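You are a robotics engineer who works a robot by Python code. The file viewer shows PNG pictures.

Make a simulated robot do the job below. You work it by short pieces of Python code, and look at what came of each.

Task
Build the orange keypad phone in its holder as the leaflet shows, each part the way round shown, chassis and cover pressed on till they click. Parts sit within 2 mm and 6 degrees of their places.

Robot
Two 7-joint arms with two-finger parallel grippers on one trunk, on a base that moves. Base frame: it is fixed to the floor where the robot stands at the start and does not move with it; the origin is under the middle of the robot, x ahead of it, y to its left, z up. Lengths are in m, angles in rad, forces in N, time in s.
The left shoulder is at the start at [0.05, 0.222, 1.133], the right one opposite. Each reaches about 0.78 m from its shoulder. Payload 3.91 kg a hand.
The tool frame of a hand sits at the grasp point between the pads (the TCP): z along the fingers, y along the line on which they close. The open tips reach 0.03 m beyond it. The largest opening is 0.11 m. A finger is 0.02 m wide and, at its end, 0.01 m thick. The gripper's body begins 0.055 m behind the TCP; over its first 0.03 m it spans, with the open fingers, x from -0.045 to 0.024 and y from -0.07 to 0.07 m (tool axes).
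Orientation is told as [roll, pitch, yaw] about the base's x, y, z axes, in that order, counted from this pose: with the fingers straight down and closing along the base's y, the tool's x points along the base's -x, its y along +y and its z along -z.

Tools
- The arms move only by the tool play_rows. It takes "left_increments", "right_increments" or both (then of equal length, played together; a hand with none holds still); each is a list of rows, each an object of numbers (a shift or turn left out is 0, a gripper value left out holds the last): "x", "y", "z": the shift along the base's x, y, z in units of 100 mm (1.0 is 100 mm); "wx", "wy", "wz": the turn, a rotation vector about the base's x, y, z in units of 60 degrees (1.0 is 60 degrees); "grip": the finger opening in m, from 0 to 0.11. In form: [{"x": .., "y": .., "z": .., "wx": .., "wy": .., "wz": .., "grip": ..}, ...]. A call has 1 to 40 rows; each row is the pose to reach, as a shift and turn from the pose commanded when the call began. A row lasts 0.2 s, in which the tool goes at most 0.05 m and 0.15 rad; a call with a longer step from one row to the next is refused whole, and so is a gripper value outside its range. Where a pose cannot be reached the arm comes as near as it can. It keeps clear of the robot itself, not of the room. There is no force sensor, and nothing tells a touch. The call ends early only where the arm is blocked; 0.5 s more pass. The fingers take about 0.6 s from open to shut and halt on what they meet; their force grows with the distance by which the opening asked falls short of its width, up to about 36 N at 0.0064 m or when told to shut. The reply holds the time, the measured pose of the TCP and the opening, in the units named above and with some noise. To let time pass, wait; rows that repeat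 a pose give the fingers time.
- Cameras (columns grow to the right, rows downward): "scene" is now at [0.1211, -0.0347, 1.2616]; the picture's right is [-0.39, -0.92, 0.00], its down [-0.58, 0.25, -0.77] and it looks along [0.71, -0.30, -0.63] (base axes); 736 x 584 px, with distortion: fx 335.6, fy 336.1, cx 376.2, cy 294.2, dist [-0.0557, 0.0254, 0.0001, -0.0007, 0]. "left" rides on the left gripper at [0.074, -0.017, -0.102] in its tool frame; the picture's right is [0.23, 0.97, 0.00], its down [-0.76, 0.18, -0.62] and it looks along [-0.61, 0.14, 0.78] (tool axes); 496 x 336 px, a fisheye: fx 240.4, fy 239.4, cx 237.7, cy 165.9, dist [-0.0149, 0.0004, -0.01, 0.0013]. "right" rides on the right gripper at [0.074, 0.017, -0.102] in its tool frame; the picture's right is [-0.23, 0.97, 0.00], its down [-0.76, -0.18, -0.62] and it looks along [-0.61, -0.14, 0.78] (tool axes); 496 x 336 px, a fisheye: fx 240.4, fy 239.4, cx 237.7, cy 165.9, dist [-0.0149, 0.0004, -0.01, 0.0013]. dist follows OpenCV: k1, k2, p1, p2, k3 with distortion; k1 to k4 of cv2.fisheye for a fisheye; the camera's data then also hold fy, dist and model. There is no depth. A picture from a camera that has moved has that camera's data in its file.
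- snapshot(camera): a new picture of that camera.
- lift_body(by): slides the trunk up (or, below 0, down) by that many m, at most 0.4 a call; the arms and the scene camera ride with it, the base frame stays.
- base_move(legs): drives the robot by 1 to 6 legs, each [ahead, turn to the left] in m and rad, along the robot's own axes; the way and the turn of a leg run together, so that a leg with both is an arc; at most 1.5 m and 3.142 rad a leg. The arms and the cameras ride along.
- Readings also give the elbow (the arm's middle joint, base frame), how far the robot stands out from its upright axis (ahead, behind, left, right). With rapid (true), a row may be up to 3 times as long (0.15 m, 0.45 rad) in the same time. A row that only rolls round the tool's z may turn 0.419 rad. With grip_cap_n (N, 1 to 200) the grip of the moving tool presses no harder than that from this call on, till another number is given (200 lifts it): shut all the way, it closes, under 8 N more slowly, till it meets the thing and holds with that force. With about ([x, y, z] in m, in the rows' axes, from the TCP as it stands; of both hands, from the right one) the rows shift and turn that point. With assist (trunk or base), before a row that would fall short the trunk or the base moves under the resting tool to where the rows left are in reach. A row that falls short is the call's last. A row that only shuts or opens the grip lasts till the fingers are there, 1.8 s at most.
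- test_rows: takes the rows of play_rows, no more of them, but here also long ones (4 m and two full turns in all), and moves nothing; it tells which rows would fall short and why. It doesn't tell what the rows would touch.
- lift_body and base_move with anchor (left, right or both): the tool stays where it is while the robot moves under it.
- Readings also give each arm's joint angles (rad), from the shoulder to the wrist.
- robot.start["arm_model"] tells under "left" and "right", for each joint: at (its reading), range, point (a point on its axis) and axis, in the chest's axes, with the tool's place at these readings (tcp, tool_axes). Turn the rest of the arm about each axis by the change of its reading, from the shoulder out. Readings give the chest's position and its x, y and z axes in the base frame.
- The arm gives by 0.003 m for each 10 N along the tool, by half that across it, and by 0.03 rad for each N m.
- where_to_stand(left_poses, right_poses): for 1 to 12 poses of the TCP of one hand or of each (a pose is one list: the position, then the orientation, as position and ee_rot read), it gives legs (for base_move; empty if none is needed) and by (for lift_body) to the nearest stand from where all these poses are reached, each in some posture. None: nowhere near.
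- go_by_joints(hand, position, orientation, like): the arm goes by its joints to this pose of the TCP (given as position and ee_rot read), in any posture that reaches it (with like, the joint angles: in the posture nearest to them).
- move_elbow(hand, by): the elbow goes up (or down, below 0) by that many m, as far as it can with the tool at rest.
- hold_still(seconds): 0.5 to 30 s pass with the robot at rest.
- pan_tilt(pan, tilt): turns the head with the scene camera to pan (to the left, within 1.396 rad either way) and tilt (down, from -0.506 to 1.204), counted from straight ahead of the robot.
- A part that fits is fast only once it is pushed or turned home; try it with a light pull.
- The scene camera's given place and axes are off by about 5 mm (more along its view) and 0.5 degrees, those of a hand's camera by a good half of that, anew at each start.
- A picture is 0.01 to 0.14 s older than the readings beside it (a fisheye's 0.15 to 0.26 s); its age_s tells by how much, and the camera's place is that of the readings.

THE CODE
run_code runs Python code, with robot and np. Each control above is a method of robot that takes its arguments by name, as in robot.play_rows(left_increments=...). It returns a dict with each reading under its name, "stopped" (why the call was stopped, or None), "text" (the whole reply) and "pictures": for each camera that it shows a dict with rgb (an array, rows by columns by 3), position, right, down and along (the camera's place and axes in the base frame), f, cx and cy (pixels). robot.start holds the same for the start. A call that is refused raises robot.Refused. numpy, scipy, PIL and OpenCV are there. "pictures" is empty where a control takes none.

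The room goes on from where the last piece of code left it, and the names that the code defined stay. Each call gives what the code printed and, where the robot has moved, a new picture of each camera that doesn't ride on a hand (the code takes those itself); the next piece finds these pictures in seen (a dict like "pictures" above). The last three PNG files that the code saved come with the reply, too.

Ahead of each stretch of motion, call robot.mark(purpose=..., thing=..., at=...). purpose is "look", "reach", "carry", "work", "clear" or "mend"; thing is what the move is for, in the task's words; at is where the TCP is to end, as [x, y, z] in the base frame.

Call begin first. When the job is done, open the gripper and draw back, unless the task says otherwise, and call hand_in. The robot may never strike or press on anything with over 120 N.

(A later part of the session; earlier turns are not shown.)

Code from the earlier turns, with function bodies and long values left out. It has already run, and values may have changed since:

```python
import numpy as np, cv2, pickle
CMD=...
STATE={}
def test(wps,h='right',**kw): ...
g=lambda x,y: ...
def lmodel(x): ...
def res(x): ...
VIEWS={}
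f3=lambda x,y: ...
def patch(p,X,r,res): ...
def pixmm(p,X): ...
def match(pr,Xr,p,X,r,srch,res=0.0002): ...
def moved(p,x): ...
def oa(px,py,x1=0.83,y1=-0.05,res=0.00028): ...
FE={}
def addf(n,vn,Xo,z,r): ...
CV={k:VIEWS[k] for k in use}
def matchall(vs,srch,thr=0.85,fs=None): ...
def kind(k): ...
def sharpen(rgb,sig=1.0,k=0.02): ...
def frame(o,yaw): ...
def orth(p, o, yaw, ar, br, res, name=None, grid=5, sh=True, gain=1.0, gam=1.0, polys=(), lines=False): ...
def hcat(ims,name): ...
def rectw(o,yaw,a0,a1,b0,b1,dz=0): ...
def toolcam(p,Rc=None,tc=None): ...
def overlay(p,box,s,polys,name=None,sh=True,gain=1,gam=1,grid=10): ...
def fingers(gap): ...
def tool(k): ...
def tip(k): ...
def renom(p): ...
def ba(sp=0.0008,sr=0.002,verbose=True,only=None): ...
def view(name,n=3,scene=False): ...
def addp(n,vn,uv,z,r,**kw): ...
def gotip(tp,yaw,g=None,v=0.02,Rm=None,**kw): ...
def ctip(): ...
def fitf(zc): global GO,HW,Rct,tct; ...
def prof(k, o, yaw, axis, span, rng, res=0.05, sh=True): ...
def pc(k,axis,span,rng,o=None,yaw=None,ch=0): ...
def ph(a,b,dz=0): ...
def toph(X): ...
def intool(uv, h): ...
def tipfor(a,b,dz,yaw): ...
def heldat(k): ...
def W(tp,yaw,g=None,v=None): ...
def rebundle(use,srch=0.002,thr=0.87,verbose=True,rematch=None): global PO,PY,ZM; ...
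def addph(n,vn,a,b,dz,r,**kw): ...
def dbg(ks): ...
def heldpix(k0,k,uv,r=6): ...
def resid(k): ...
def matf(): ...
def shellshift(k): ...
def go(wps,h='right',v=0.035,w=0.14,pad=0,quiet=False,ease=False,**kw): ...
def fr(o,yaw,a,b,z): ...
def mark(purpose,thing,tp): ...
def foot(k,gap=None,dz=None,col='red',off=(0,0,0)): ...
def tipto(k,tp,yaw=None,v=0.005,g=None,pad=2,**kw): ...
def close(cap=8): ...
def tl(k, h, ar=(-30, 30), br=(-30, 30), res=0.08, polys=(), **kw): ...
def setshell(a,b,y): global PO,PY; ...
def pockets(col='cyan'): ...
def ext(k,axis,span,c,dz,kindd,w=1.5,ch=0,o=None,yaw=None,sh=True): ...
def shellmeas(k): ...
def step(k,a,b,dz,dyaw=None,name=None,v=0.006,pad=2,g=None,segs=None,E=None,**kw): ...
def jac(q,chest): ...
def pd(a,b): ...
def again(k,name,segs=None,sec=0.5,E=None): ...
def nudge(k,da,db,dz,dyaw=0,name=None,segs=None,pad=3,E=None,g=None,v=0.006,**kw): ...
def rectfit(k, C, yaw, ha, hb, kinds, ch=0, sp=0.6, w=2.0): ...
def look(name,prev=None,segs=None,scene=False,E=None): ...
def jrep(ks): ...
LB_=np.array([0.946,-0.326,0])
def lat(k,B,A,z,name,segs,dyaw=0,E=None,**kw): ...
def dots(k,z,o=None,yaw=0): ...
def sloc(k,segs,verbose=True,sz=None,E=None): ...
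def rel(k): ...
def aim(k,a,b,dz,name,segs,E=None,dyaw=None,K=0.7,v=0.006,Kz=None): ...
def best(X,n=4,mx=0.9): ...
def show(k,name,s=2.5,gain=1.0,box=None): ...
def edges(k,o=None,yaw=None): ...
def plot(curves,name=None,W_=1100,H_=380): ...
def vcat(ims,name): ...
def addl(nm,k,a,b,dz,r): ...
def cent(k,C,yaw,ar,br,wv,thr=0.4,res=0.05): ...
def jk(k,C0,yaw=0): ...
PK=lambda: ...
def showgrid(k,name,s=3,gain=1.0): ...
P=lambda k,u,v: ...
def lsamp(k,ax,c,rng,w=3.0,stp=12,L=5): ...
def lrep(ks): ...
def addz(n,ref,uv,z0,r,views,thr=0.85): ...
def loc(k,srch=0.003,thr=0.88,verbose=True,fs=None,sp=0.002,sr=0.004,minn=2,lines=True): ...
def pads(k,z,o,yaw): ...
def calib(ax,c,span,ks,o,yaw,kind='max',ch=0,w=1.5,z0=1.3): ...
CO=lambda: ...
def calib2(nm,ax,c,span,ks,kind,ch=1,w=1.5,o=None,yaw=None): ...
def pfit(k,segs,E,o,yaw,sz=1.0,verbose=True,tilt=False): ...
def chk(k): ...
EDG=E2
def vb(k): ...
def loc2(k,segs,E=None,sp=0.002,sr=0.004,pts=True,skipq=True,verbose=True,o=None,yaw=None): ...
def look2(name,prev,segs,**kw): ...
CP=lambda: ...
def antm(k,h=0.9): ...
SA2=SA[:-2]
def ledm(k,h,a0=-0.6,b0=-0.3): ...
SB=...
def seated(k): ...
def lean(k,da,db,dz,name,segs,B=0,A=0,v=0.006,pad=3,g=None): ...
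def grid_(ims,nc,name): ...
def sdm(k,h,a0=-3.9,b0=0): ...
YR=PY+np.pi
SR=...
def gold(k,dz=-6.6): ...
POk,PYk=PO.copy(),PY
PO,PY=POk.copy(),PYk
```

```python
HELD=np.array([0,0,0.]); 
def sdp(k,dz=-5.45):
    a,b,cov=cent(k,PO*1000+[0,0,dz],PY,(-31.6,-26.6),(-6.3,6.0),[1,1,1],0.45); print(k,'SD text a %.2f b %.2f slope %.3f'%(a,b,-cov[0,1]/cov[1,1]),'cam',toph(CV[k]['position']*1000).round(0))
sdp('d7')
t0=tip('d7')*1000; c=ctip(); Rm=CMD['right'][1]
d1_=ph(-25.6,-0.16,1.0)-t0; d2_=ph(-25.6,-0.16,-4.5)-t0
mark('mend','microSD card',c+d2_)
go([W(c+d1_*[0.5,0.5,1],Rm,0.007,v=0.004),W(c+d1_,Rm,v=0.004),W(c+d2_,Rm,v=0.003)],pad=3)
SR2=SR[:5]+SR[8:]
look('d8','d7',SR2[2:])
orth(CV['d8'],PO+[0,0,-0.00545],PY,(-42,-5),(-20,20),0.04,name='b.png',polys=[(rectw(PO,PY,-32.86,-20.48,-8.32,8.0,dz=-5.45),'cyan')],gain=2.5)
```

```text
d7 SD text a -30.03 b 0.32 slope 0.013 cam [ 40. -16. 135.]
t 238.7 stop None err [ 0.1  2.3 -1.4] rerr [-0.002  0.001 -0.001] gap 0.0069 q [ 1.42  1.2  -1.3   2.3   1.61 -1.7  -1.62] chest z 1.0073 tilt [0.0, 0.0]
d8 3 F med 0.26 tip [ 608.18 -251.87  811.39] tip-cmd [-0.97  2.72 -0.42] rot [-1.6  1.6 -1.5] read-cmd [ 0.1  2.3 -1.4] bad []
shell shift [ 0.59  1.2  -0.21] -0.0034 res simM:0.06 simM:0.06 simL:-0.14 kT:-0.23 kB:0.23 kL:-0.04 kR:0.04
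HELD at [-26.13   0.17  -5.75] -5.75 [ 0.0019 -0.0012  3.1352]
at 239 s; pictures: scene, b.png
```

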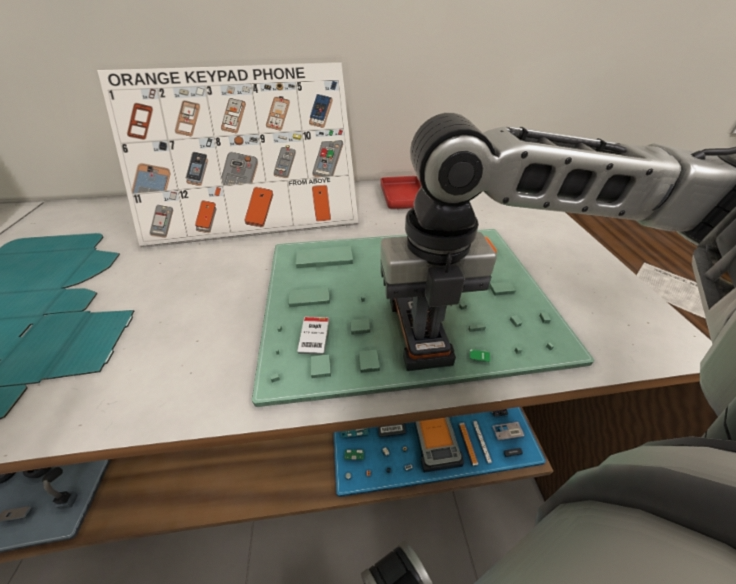

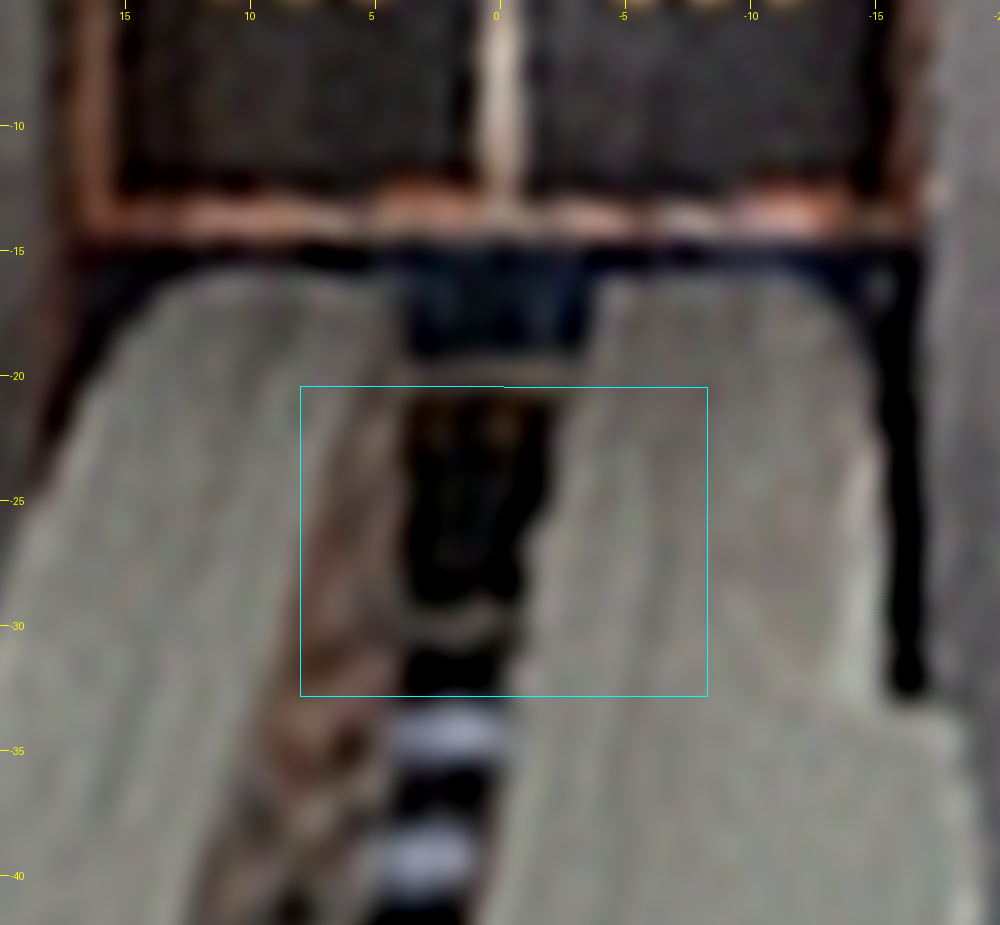

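```python
SR3=[('simB',2,13),('simB',-13,-2),('simM',-12,-1),('simM',-1,9),('simL',-12,6),('sdT',-2,2.5),('kT',-8,8),('kB',-8,8),('kL',18,27),('kR',18,27)]
for i in range(2): sloc('d8',SR3)
print(heldat('d8'), gold('d8')); print(STATE['chest axes'], STATE['right_position'])
print(ext('d8','a',(-0.3,3),-29.9,-5.45,'max',w=1.5,ch=0))
sloc('d7',SR3); print(heldat('d7'), gold('d7'),ext('d7','a',(-0.3,3),-29.9,-5.45,'max',w=1.5,ch=0))
sloc('d8',SR3)
print([(k,VIEWS[k]['cmd'][0][2]*1000) for k in ('d5','d6','d7','d8')])
```

```text
shell shift [ 0.72  1.24 -0.55] -0.0044 res simB:0.02 simB:-0.04 simM:0.04 simM:0.04 simL:-0.12 sdT:0.18 kT:-0.40 kB:0.02 kL:-0.02 kR:0.04
shell shift [ 0.62  1.28 -0.8 ] -0.0049 res simB:0.00 simB:-0.05 simM:0.04 simM:0.02 simL:-0.08 sdT:0.15 kT:-0.34 kB:0.06 kL:0.01 kR:0.01
(array([-26.15,   0.05,  -5.16]), np.float64(-5.16), array([ 0.0019, -0.0012,  3.1367])) [-0.98  8.45 -1.09 -8.02]
[[0.9704, 0.2416, 0.0], [-0.2416, 0.9704, 0.0], [0.0, 0.0, 1.0]] [0.6093, -0.2523, 0.8404]
-30.32
shell shift [ 0.84  0.06 -0.43] -0.0061 res simB:0.00 simB:-0.06 simM:-0.06 simM:-0.01 simL:0.06 sdT:-0.14 kT:0.04 kB:0.22 kL:0.09 kR:-0.07
(array([-32.16,   0.  ,   0.99]), np.float64(0.99), array([0.0033, 0.0033, 3.1394])) [-0.84  8.09 -0.69 -8.23] -29.96
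shell shift [ 0.65  1.27 -0.72] -0.0046 res simB:0.00 simB:-0.04 simM:0.04 simM:0.04 simL:-0.10 sdT:0.16 kT:-0.36 kB:0.04 kL:-0.01 kR:0.01
[('d5', np.float64(849.4716292299329)), ('d6', np.float64(846.8716292299329)), ('d7', np.float64(846.8716292299329)), ('d8', np.float64(841.8032543177957))]
at 239 s; pictures: none, as the robot has not moved
```

```python
c=ctip(); Rm=CMD['right'][1]
go([W(c+[0,0,-1.0],Rm,v=0.003),W(c+[0,0,-1.0]+1.6*LB_,Rm,v=0.0008)],pad=3)
look('d9','d8',SR3); sloc('d9',SR3); print(heldat('d9'),gold('d9'),STATE['chest axes'])
print(ext('d9','a',(-0.3,3),-29.3,-5.45,'max',w=2,ch=0))
orth(CV['d9'],PO+[0,0,-0.00545],PY,(-42,-5),(-20,20),0.04,name='b.png',polys=[(rectw(PO,PY,-32.86,-20.48,-8.32,8.0,dz=-5.45),'cyan')],gain=2.5)
```

```text
t 240.2 stop None err [1.7 2.3 0.1] rerr [-0.002  0.001 -0.001] gap 0.0068 q [ 1.41  1.19 -1.3   2.28  1.61 -1.7  -1.63] chest z 1.0073 tilt [-0.0002, 0.0]
d9 4 F med 0.33 tip [ 610.46 -251.84  810.42] tip-cmd [-0.21  3.27 -0.38] rot [-1.1  0.3 -1.7] read-cmd [1.7 2.3 0.1] bad []
shell shift [ 0.42  1.33 -1.05] -0.0092 res simB:0.14 simB:0.01 simM:0.04 simM:0.04 simL:-0.12 sdT:0.09 kT:-0.45 kB:-0.09 kL:0.12 kR:-0.08
HELD at [-23.73   0.32  -5.88] -5.88 [ 0.0012 -0.0001  3.1408]
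shell shift [ 0.3   1.36 -1.32] -0.0095 res simB:0.16 simB:0.01 simM:0.02 simM:0.03 simL:-0.08 sdT:0.05 kT:-0.38 kB:-0.06 kL:0.15 kR:-0.10
(array([-23.61,   0.29,  -5.6 ]), np.float64(-5.6), array([ 0.0012, -0.0001,  3.1412])) [-0.79  8.37 -0.7  -7.98] [[0.9704, 0.2415, 0.0002], [-0.2415, 0.9704, 0.0], [-0.0002, 0.0, 1.0]]
-28.08
at 240 s; pictures: scene, b.png
```

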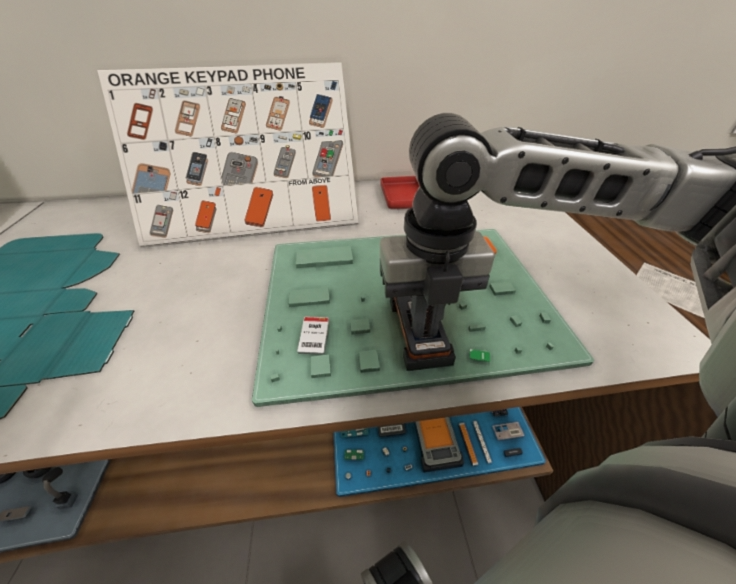

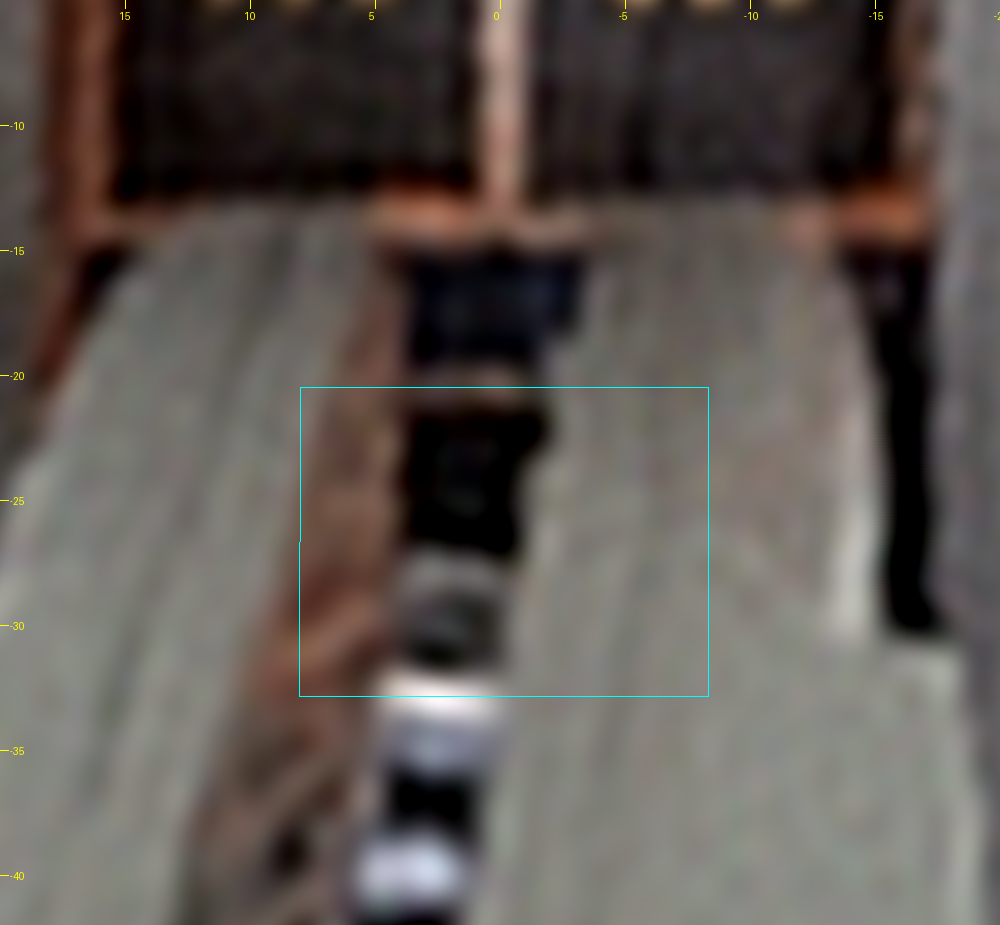

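```python
c=ctip(); Rm=CMD['right'][1]; mark('clear','microSD card',c+[0,0,17])
go([W(c+[0,0,8],Rm,v=0.005),W(c+[0,0,17],Rm,0.023,v=0.008)],pad=2)
SD4=[('sdT',-6,6),('sdB',-6,6),('sdL',-31,-23),('sdR',-31,-23)]
look('d10','d7',SR[:5]+SR[8:]+SD4); sdp('d10')
orth(CV['d10'],PO+[0,0,-0.00545],PY,(-42,-10),(-20,20),0.04,name='b.png',polys=[(rectw(PO,PY,-32.86,-20.48,-8.32,8.0,dz=-5.45),'cyan')],gain=2)
Xg=np.array([564,-316,796]); ks=best(Xg,300)
seenk=set()
for r in ks[:70]:
    c=CV[r[1]]['position']*1000-Xg; print(r[0],r[1],c.round(0),end=' | ')
```

```text
t 241.5 stop None err [-1.6  0.9 -1.5] rerr [ 0.     0.001 -0.001] gap 0.0228 q [ 1.45  1.19 -1.27  2.28  1.66 -1.74 -1.63] chest z 1.0073 tilt [0.0, 0.0]
d10 4 F med 0.22 tip [ 609.63 -254.19  828.49] tip-cmd [-1.04  0.92  0.68] rot [-3.1 -3.2  0. ] read-cmd [-1.6  0.9 -1.5] bad []
shell shift [ 0.74  0.22 -0.83] -0.0071 res simB:0.02 simB:-0.04 simM:-0.04 simM:-0.00 simL:0.12 kT:0.02 kB:0.20 kL:0.12 kR:-0.18 sdT:-0.00 sdB:-0.17 sdL:0.06 sdR:-0.12
HELD at [-24.46  -0.98  11.97] 11.97 [0.0025 0.0037 3.1404]
d10 SD text a -28.25 b 0.06 slope -0.004 cam [ 48. -17. 146.]
0.64 w3 [-72. -24. 135.] | 0.65 w2 [-72. -24. 135.] | 0.66 n3 [ 77. -60. 126.] | 0.67 n2 [ 77. -60. 128.] | 0.67 n4 [ 77. -62. 129.] | 0.67 w1 [-70. -25. 142.] | 0.71 n10 [ -6.  88. 147.] | 0.71 n11 [ -5.  88. 147.] | 0.71 n12 [ -6.  88. 147.] | 0.72 n6 [ -8.  88. 148.] | 0.72 n7 [ -7.  88. 149.] | 0.72 n8 [ -5.  88. 149.] | 0.72 n9 [ -5.  88. 149.] | 0.72 m7 [-54.  69. 150.] | 0.72 m8 [-54.  69. 150.] | 0.72 b5 [  7.  86. 150.] | 0.72 b6 [  6.  86. 149.] | 0.72 b7 [  6.  86. 150.] | 0.72 h7 [ -1.  86. 151.] | 0.72 h8 [ -1.  86. 150.] | 0.72 h9 [ -1.  87. 149.] | 0.72 h10 [ -1.  86. 149.] | 0.72 h12 [ -1.  86. 151.] | 0.72 h13 [ -2.  86. 150.] | 0.73 b4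 [  7.  86. 153.] | 0.73 h5 [ -1.  86. 153.] | 0.73 h6 [ -1.  87. 152.] | 0.73 h11 [ -2.  86. 152.] | 0.73 h17 [ -1.  86. 152.] | 0.73 h18 [ -1.  86. 153.] | 0.73 h19 [ -1.  87. 151.] | 0.74 k5 [-30.  92. 150.] | 0.74 k6 [-30.  93. 150.] | 0.74 k10 [-30.  91. 150.] | 0.74 k11 [-30.  91. 150.] | 0.74 k12 [-30.  92. 150.] | 0.74 k13 [-30.  92. 150.] | 0.74 m6 [-50.  84. 150.] | 0.74 h15 [ -1.  85. 155.] | 0.74 s5 [ 23.  83. 157.] | 0.74 s6 [ 22.  82. 156.] | 0.74 s7 [ 22.  82. 156.] | 0.74 s8 [ 22.  82. 155.] | 0.75 k4 [-30.  92. 153.] | 0.75 k7 [-29.  95. 151.] | 0.75 k8 [-31.  94. 150.] | 0.75 k9 [-30.  93. 151.] | 0.75 m4 [-48.  86. 152.] | 0.75 m5 [-48.  86. 151.] | 0.75 h4 [ -1.  85. 158.] | 0.75 h14 [ -1.  86. 159.] | 0.75 h16 [  0.  86. 157.] | 0.76 n1b [ 78. -62. 154.] | 0.76 n5 [ -7.  87. 159.] | 0.76 j8 [-45. 100. 147.] | 0.76 j9 [-45. 100. 147.] | 0.76 s4 [ 22.  84. 160.] | 0.77 n1 [ 78. -63. 155.] | 0.77 j7 [-44. 101. 149.] | 0.78 j6 [-45.  99. 154.] | 0.79 v3 [ 14.  69. 176.] | 0.79 d8 [113.  36. 149.] | 0.79 a6 [-48.  95. 158.] | 0.79 a7 [-49.  95. 157.] | 0.79 a8 [-51.  95. 156.] | 0.8 d6 [107.  36. 156.] | 0.8 d7 [107.  36. 156.] | 0.8 d9 [115.  36. 149.] | 0.81 d5 [105.  36. 159.] | 0.81 a5 [-49.  95. 162.] |
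at 242 s; pictures: scene, b.png
```

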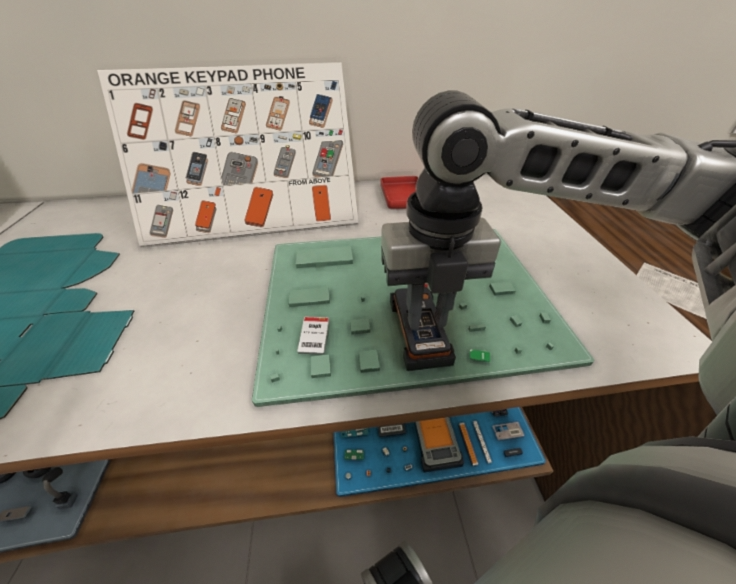

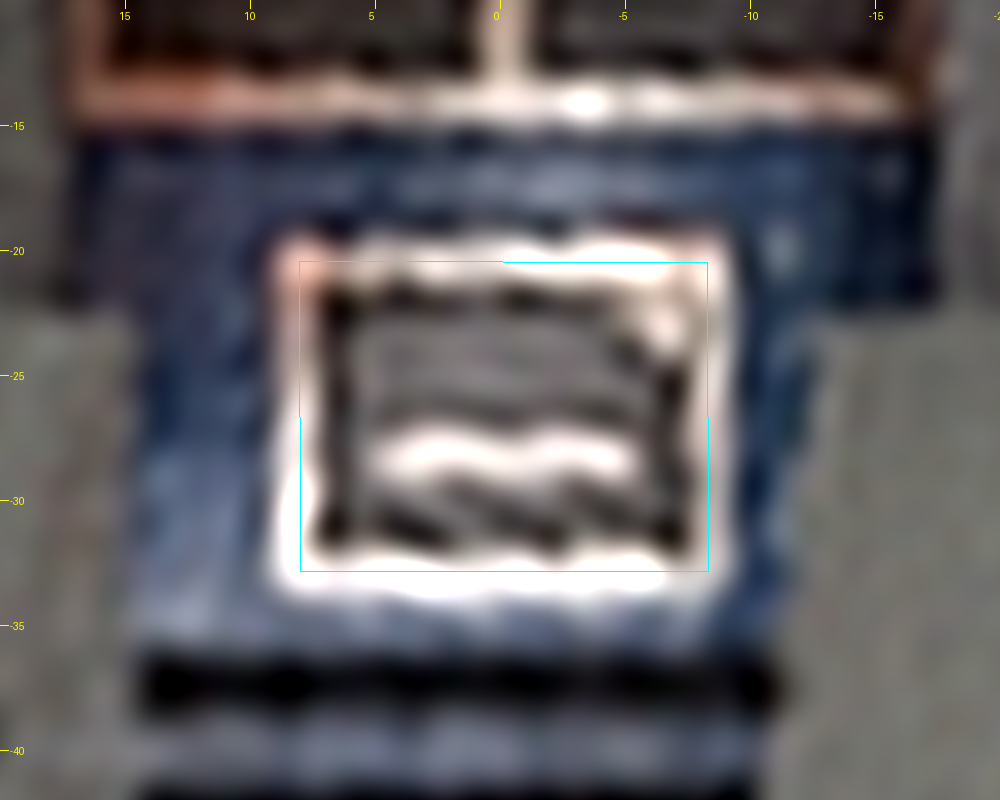

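```python
Xg=np.array([564,-313,796.4])
ims=[orth(CV[k],Xg/1000,0,(-25,25),(-25,25),0.09,gain=1.2) for k in ('w1','n3','n10','a5','d7','d10')]
grid_(ims,3,'a.png')
```

```text
at 242 s; pictures: a.png
```

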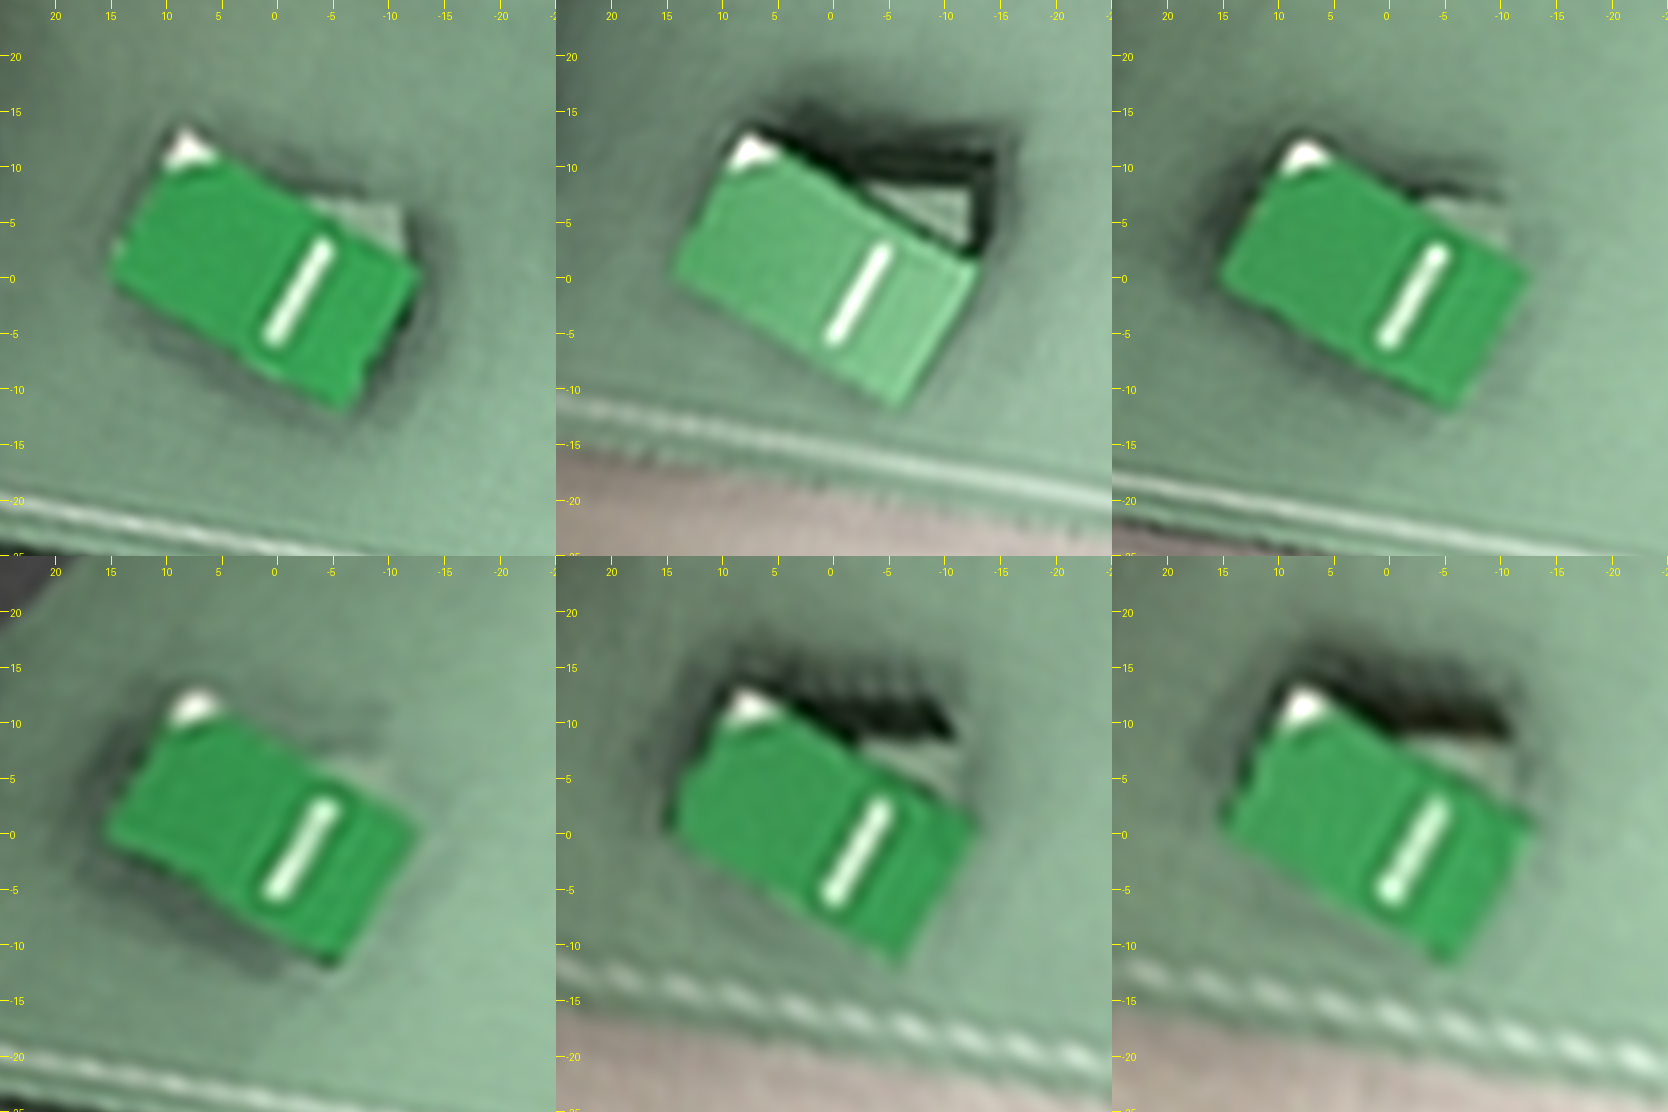

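```python
Cg=np.array([564.7,-311.9,796.4]); yg=1.035
tg=fr(Cg,yg,0,0,803)+np.array([0.6,-0.5,-0.5]); mark('reach','green SIM',tg)
c=ctip()
wps=[W(c+[-8,-12,5],YR-0.5),W(tg+[6,6,26],yg+0.35),W(tg+[0,0,12],yg+0.03),W(tg,yg,v=0.008)]
print(test(wps)); go(wps,v=0.03,pad=3)
look('g1',None)
showgrid('g1','a.png',2.5)
orth(CV['g1'],Cg/1000,yg,(-22,22),(-25,25),0.05,name='b.png',polys=foot('g1',dz=796.4))
```

```text
every row is in reach
t 245.6 stop None err [-1.2  1.1 -2.2] rerr [-0.001 -0.002  0.001] gap 0.0228 q [ 1.32  1.51 -1.25  2.48  1.61 -1.62  0.17] chest z 1.0073 tilt [0.0, 0.0]
g1 5 FR med 0.13 tip [ 564.88 -311.18  800.51] tip-cmd [-0.42  1.22 -1.99] rot [ 0.1 -6.6  0.8] read-cmd [-1.2  1.1 -2.2] bad ['gsim2']
at 246 s; pictures: scene, a.png, b.png
```

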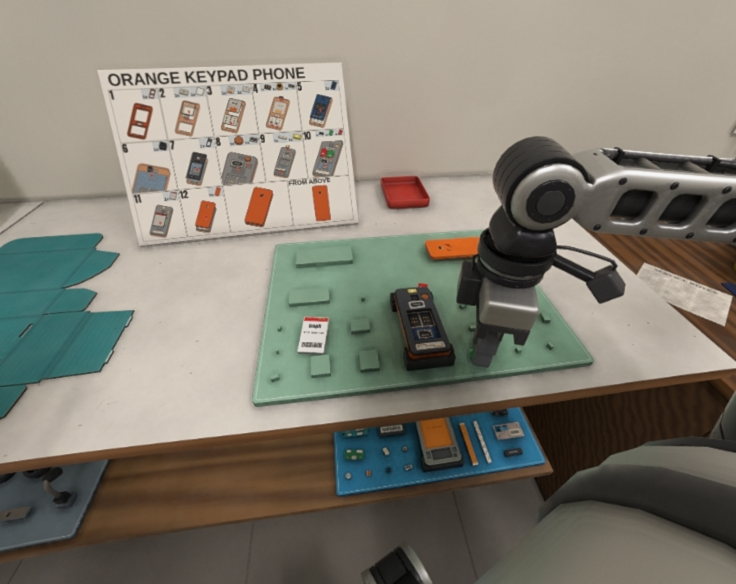

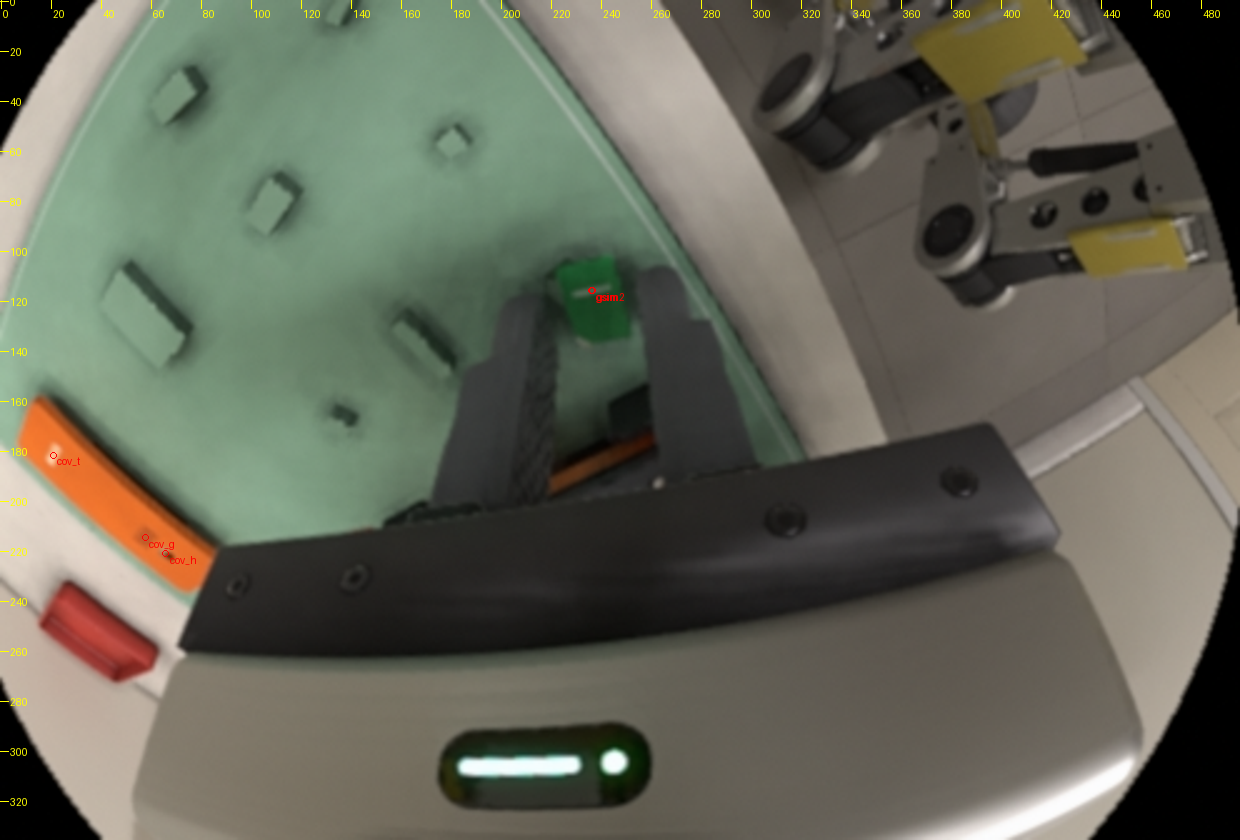

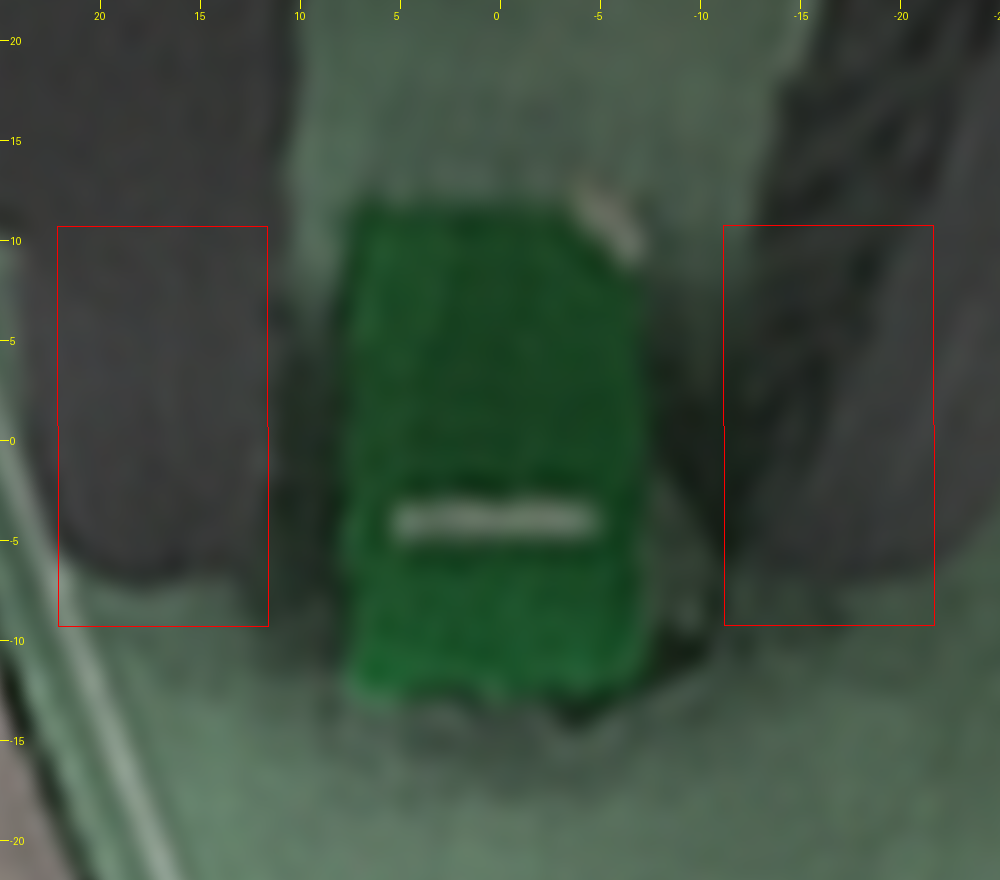

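```python
for n in ('gsim','gsimc','gsim2','gsimc2'): FE[n]['gone']=True
def txt(k,h,a0,b0=0,wv=(1,0,1)):
    tl(k,h); a,b,cov=cent(k+'_t',[0,0,h],0,(a0-2.3,a0+2.3),(b0-6.0,b0+6.0),wv,0.4); 
    print(k,'text a %.2f b %.2f slope %.3f sd'%(a,b,-cov[0,1]/cov[1,1]),np.sqrt(np.diag(cov)).round(2)); return a,b
txt('g1',796.4-800.5,-4.7)
d=fr(Cg,yg,-0.1,0,795.0)-tip('g1')*1000; c=ctip(); Rm=CMD['right'][1]; print(d)
go([W(c+d*[1,1,0.1],Rm,0.018),W(c+d*[1,1,0.4],Rm,v=0.003),W(c+d,Rm,v=0.002)],pad=3)
look('g2','g1'); h=796.4-tip('g2')[2]*1000; print(h,STATE['chest axes'])
txt('g2',h,-4)
tl('g2',h,(-18,18),(-25,25),0.05,name='a.png',gain=1.5)
```

```text
g1 text a -4.72 b 0.04 slope 0.009 sd [0.53 2.56]
[-0.23364633 -0.80110458 -5.51453558]
t 247.1 stop None err [-0.8  1.7 -1.5] rerr [-0.001 -0.002  0.001] gap 0.018 q [ 1.31  1.52 -1.26  2.48  1.59 -1.61  0.17] chest z 1.0073 tilt [0.0, 0.0]
g2 3 FR med 0.05 tip [ 564.66 -311.55  796.3 ] tip-cmd [-0.41  1.66 -0.69] rot [ 0.4 -1.9 -0.4] read-cmd [-0.8  1.7 -1.5] bad []
0.10049440435057022 [[0.9704, 0.2416, 0.0], [-0.2416, 0.9704, 0.0], [0.0, 0.0, 1.0]]
g2 text a -3.18 b -0.08 slope 0.008 sd [0.57 2.47]
at 247 s; pictures: scene, a.png
```

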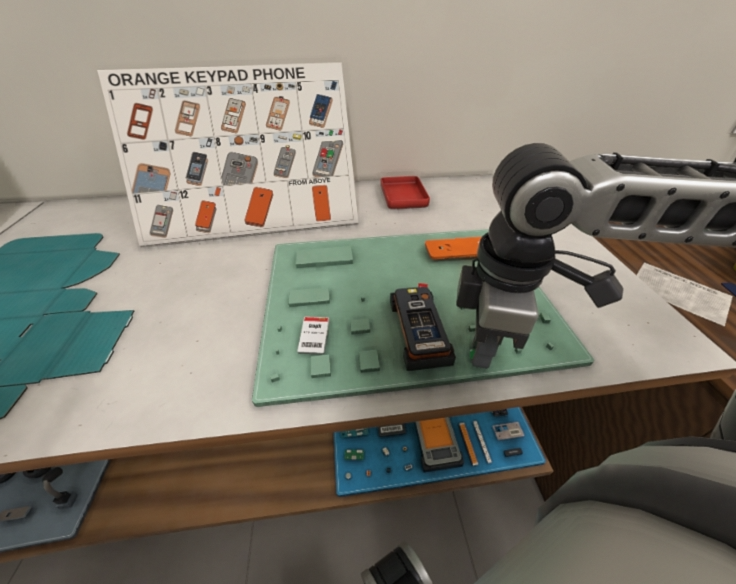

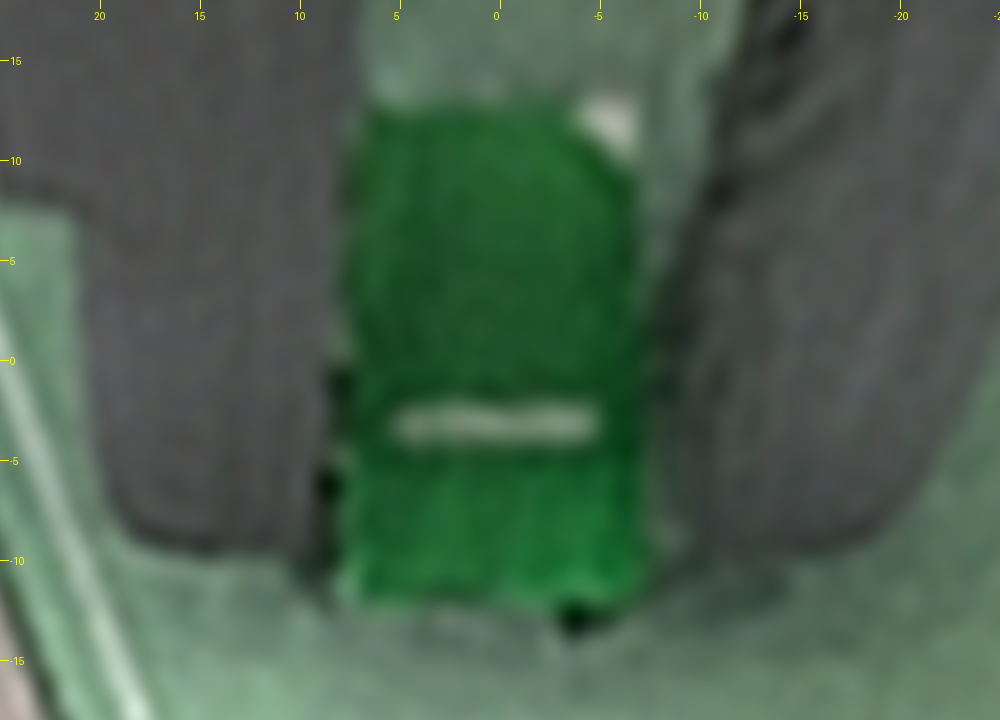

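```python
go([W(ctip()+[0,0,-1.06],CMD['right'][1])],v=0.003,pad=3)
look('g3','g2'); h=796.4-tip('g3')[2]*1000; print(h,STATE['chest axes'])
txt('g2',0.5,-3.5);txt('g3',0.5,-3.5)
tl('g3',0.5,(-18,18),(-25,25),0.05,name='a.png',gain=1.5)
```

```text
t 248.0 stop None err [-1.3  1.9 -0.5] rerr [-0.    -0.004  0.001] gap 0.0179 q [ 1.31  1.52 -1.26  2.48  1.59 -1.61  0.17] chest z 1.0073 tilt [0.0, 0.0001]
g3 1 F med 0.19 tip [ 564.7  -308.98  796.57] tip-cmd [-0.36  4.22  0.64] rot [ 2.2 -0.1  0.2] read-cmd [-1.3  1.9 -0.5] bad []
-0.16650381340809872 [[0.9704, 0.2416, 0.0], [-0.2416, 0.9704, -0.0001], [0.0, 0.0001, 1.0]]
g2 text a -3.39 b -0.03 slope 0.008 sd [0.57 2.46]
g3 text a -3.32 b -0.30 slope 0.001 sd [0.58 2.44]
at 248 s; pictures: scene, a.png
```

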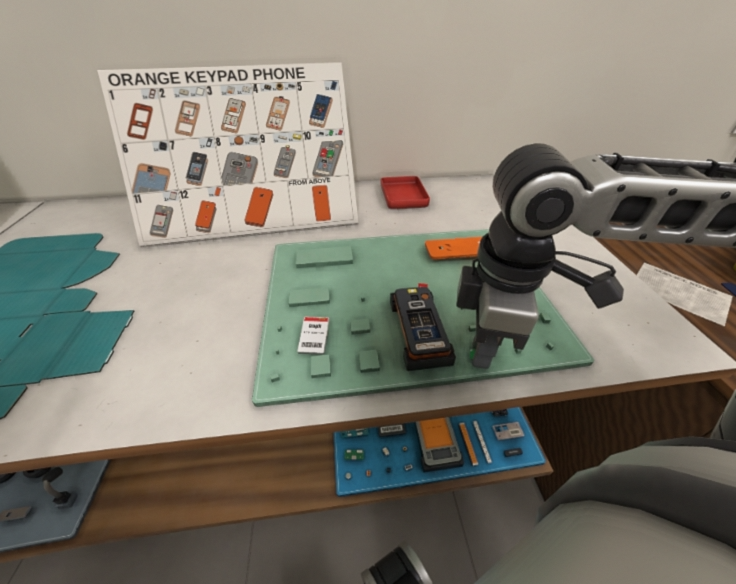

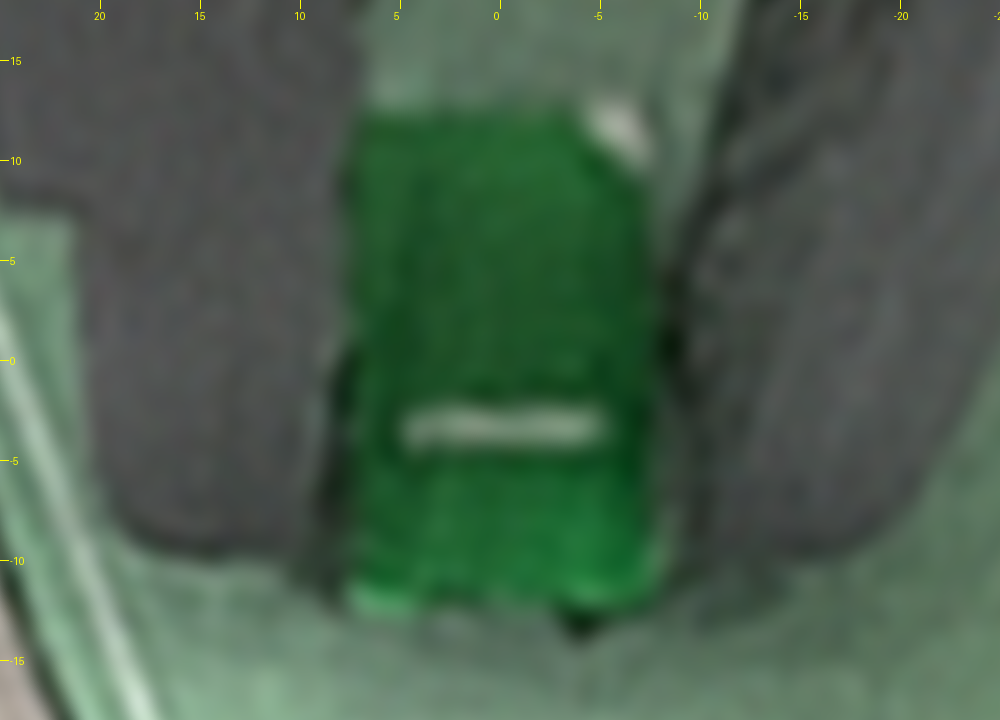

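```python
go([W(ctip(),CMD['right'][1],0.012)],grip_cap_n=5.5,pad=2)
view('g4'); txt('g4',0.5,-3.0)
tl('g4',0.5,(-18,18),(-25,25),0.05,name='a.png',gain=1.5)
```

```text
t 249.2 stop None err [-1.8  1.7  0.2] rerr [-0.003 -0.001  0.001] gap 0.0146 q [ 1.31  1.52 -1.26  2.48  1.59 -1.61  0.17] chest z 1.0073 tilt [-0.0001, 0.0001]
g4 text a -3.40 b -0.08 slope 0.004 sd [0.59 1.97]
at 249 s; pictures: scene, a.png
```

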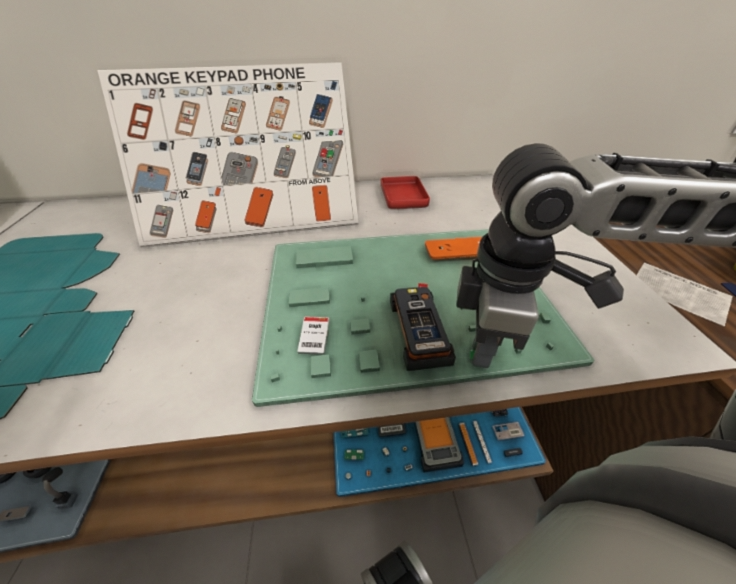

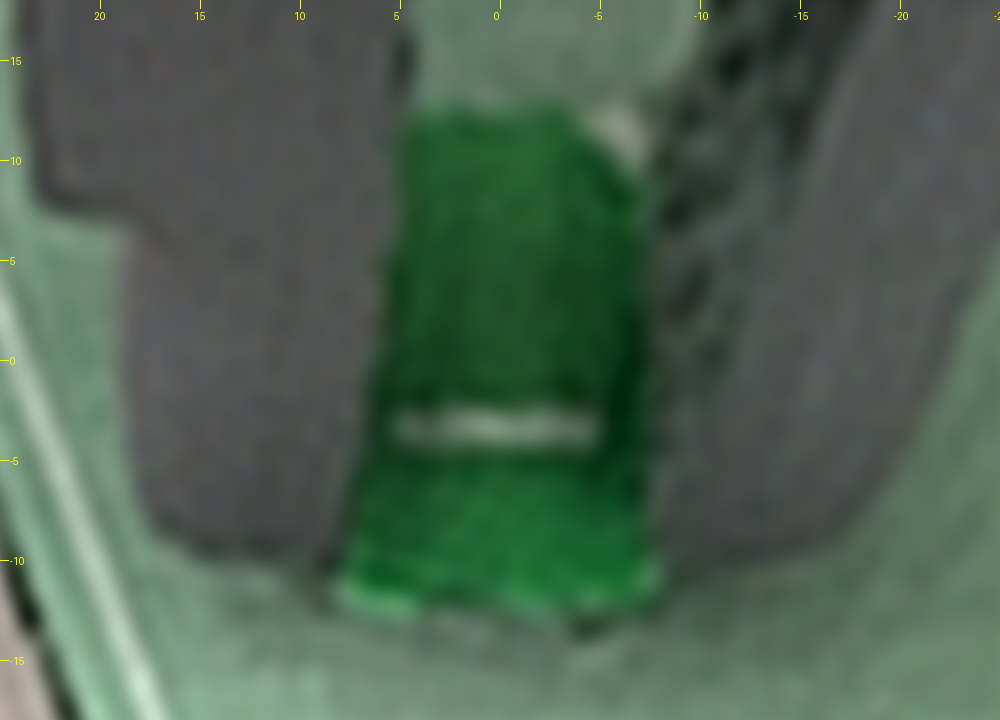

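```python
HELD=np.array([-0.2,0,-0.5]); setshell(0.2,-0.4,-0.0105); PO[2]-=0.0003
mark('carry','green SIM',tipfor(-0.85,-8.41,1.0,PY))
go([W(ctip()+[0,0,4],CMD['right'][1],v=0.003),W(ctip()+[0,0,12],CMD['right'][1],v=0.006)],pad=2)
view('g5'); txt('g5',0.5,-3.0)
tl('g5',0.5,(-18,18),(-25,25),0.05,name='a.png',gain=1.5)
```

```text
t 250.5 stop None err [-0.3 -1.6 -0.8] rerr [-0.001 -0.001  0.001] gap 0.0146 q [ 1.33  1.52 -1.23  2.48  1.64 -1.64  0.16] chest z 1.0073 tilt [0.0, 0.0]
g5 text a -3.40 b -0.16 slope -0.002 sd [0.58 2.05]
at 251 s; pictures: scene, a.png
```

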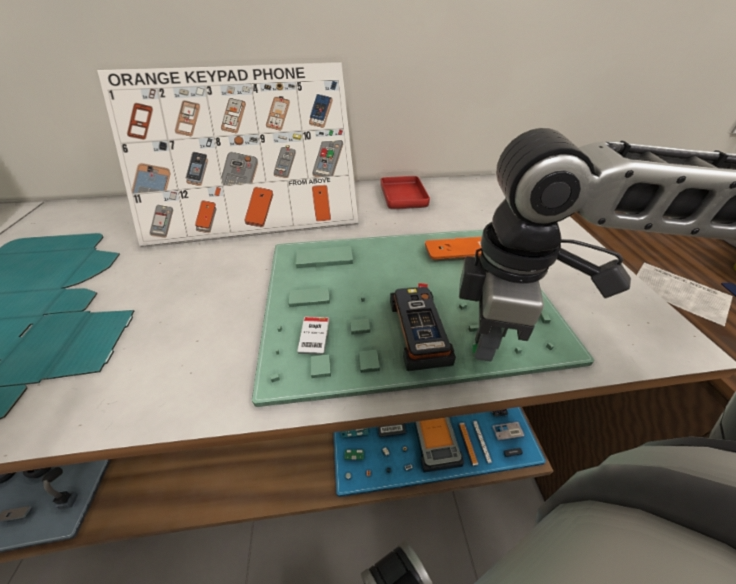

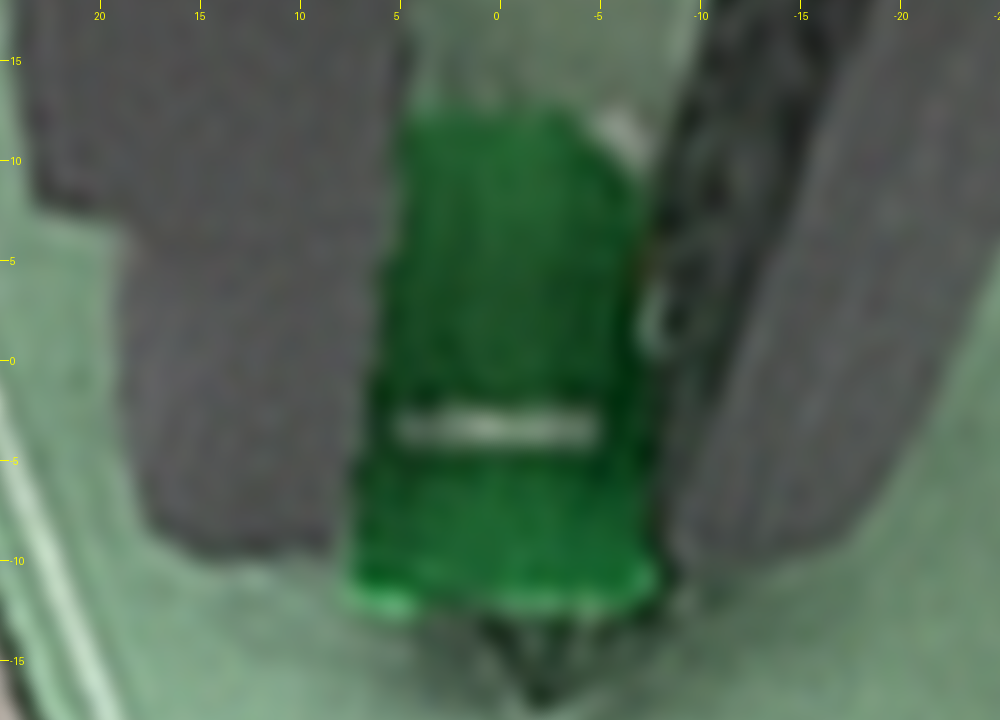

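```python
c=ctip(); tgt=tipfor(-0.85,-8.41,2.8,PY)-np.array([-0.7,0.7,0.6])
wps=[W(c+[4,3,20],yg-0.12),W(c*0.4+tgt*0.6+[0,0,21],0.25),W(tgt+[-3,-2,10],PY+0.03),W(tgt,PY,v=0.008)]
print(test(wps)); go(wps,v=0.03,pad=3)
look('g6',None)
txt('g6',0.5,-3.3)
showgrid('g6','a.png',2.5)
orth(CV['g6'],PO,PY,(-60,45),(-35,35),0.09,name='b.png',polys=CP(),gain=1.5)
```

```text
every row is in reach
t 253.4 stop None err [-0.4  0.9 -2. ] rerr [0.003 0.001 0.006] gap 0.0146 q [ 1.45  1.22 -1.32  2.21  1.62 -1.7   1.41] chest z 1.0068 tilt [0.0, 0.0]
g6 18 F med 0.22 tip [ 630.39 -266.63  818.22] tip-cmd [-1.02  0.17 -1.03] rot [ 2.7 -2.6  3.7] read-cmd [-0.4  0.9 -2. ] bad []
g6 text a -3.44 b 0.43 slope 0.010 sd [0.55 2.18]
at 253 s; pictures: scene, a.png, b.png
```

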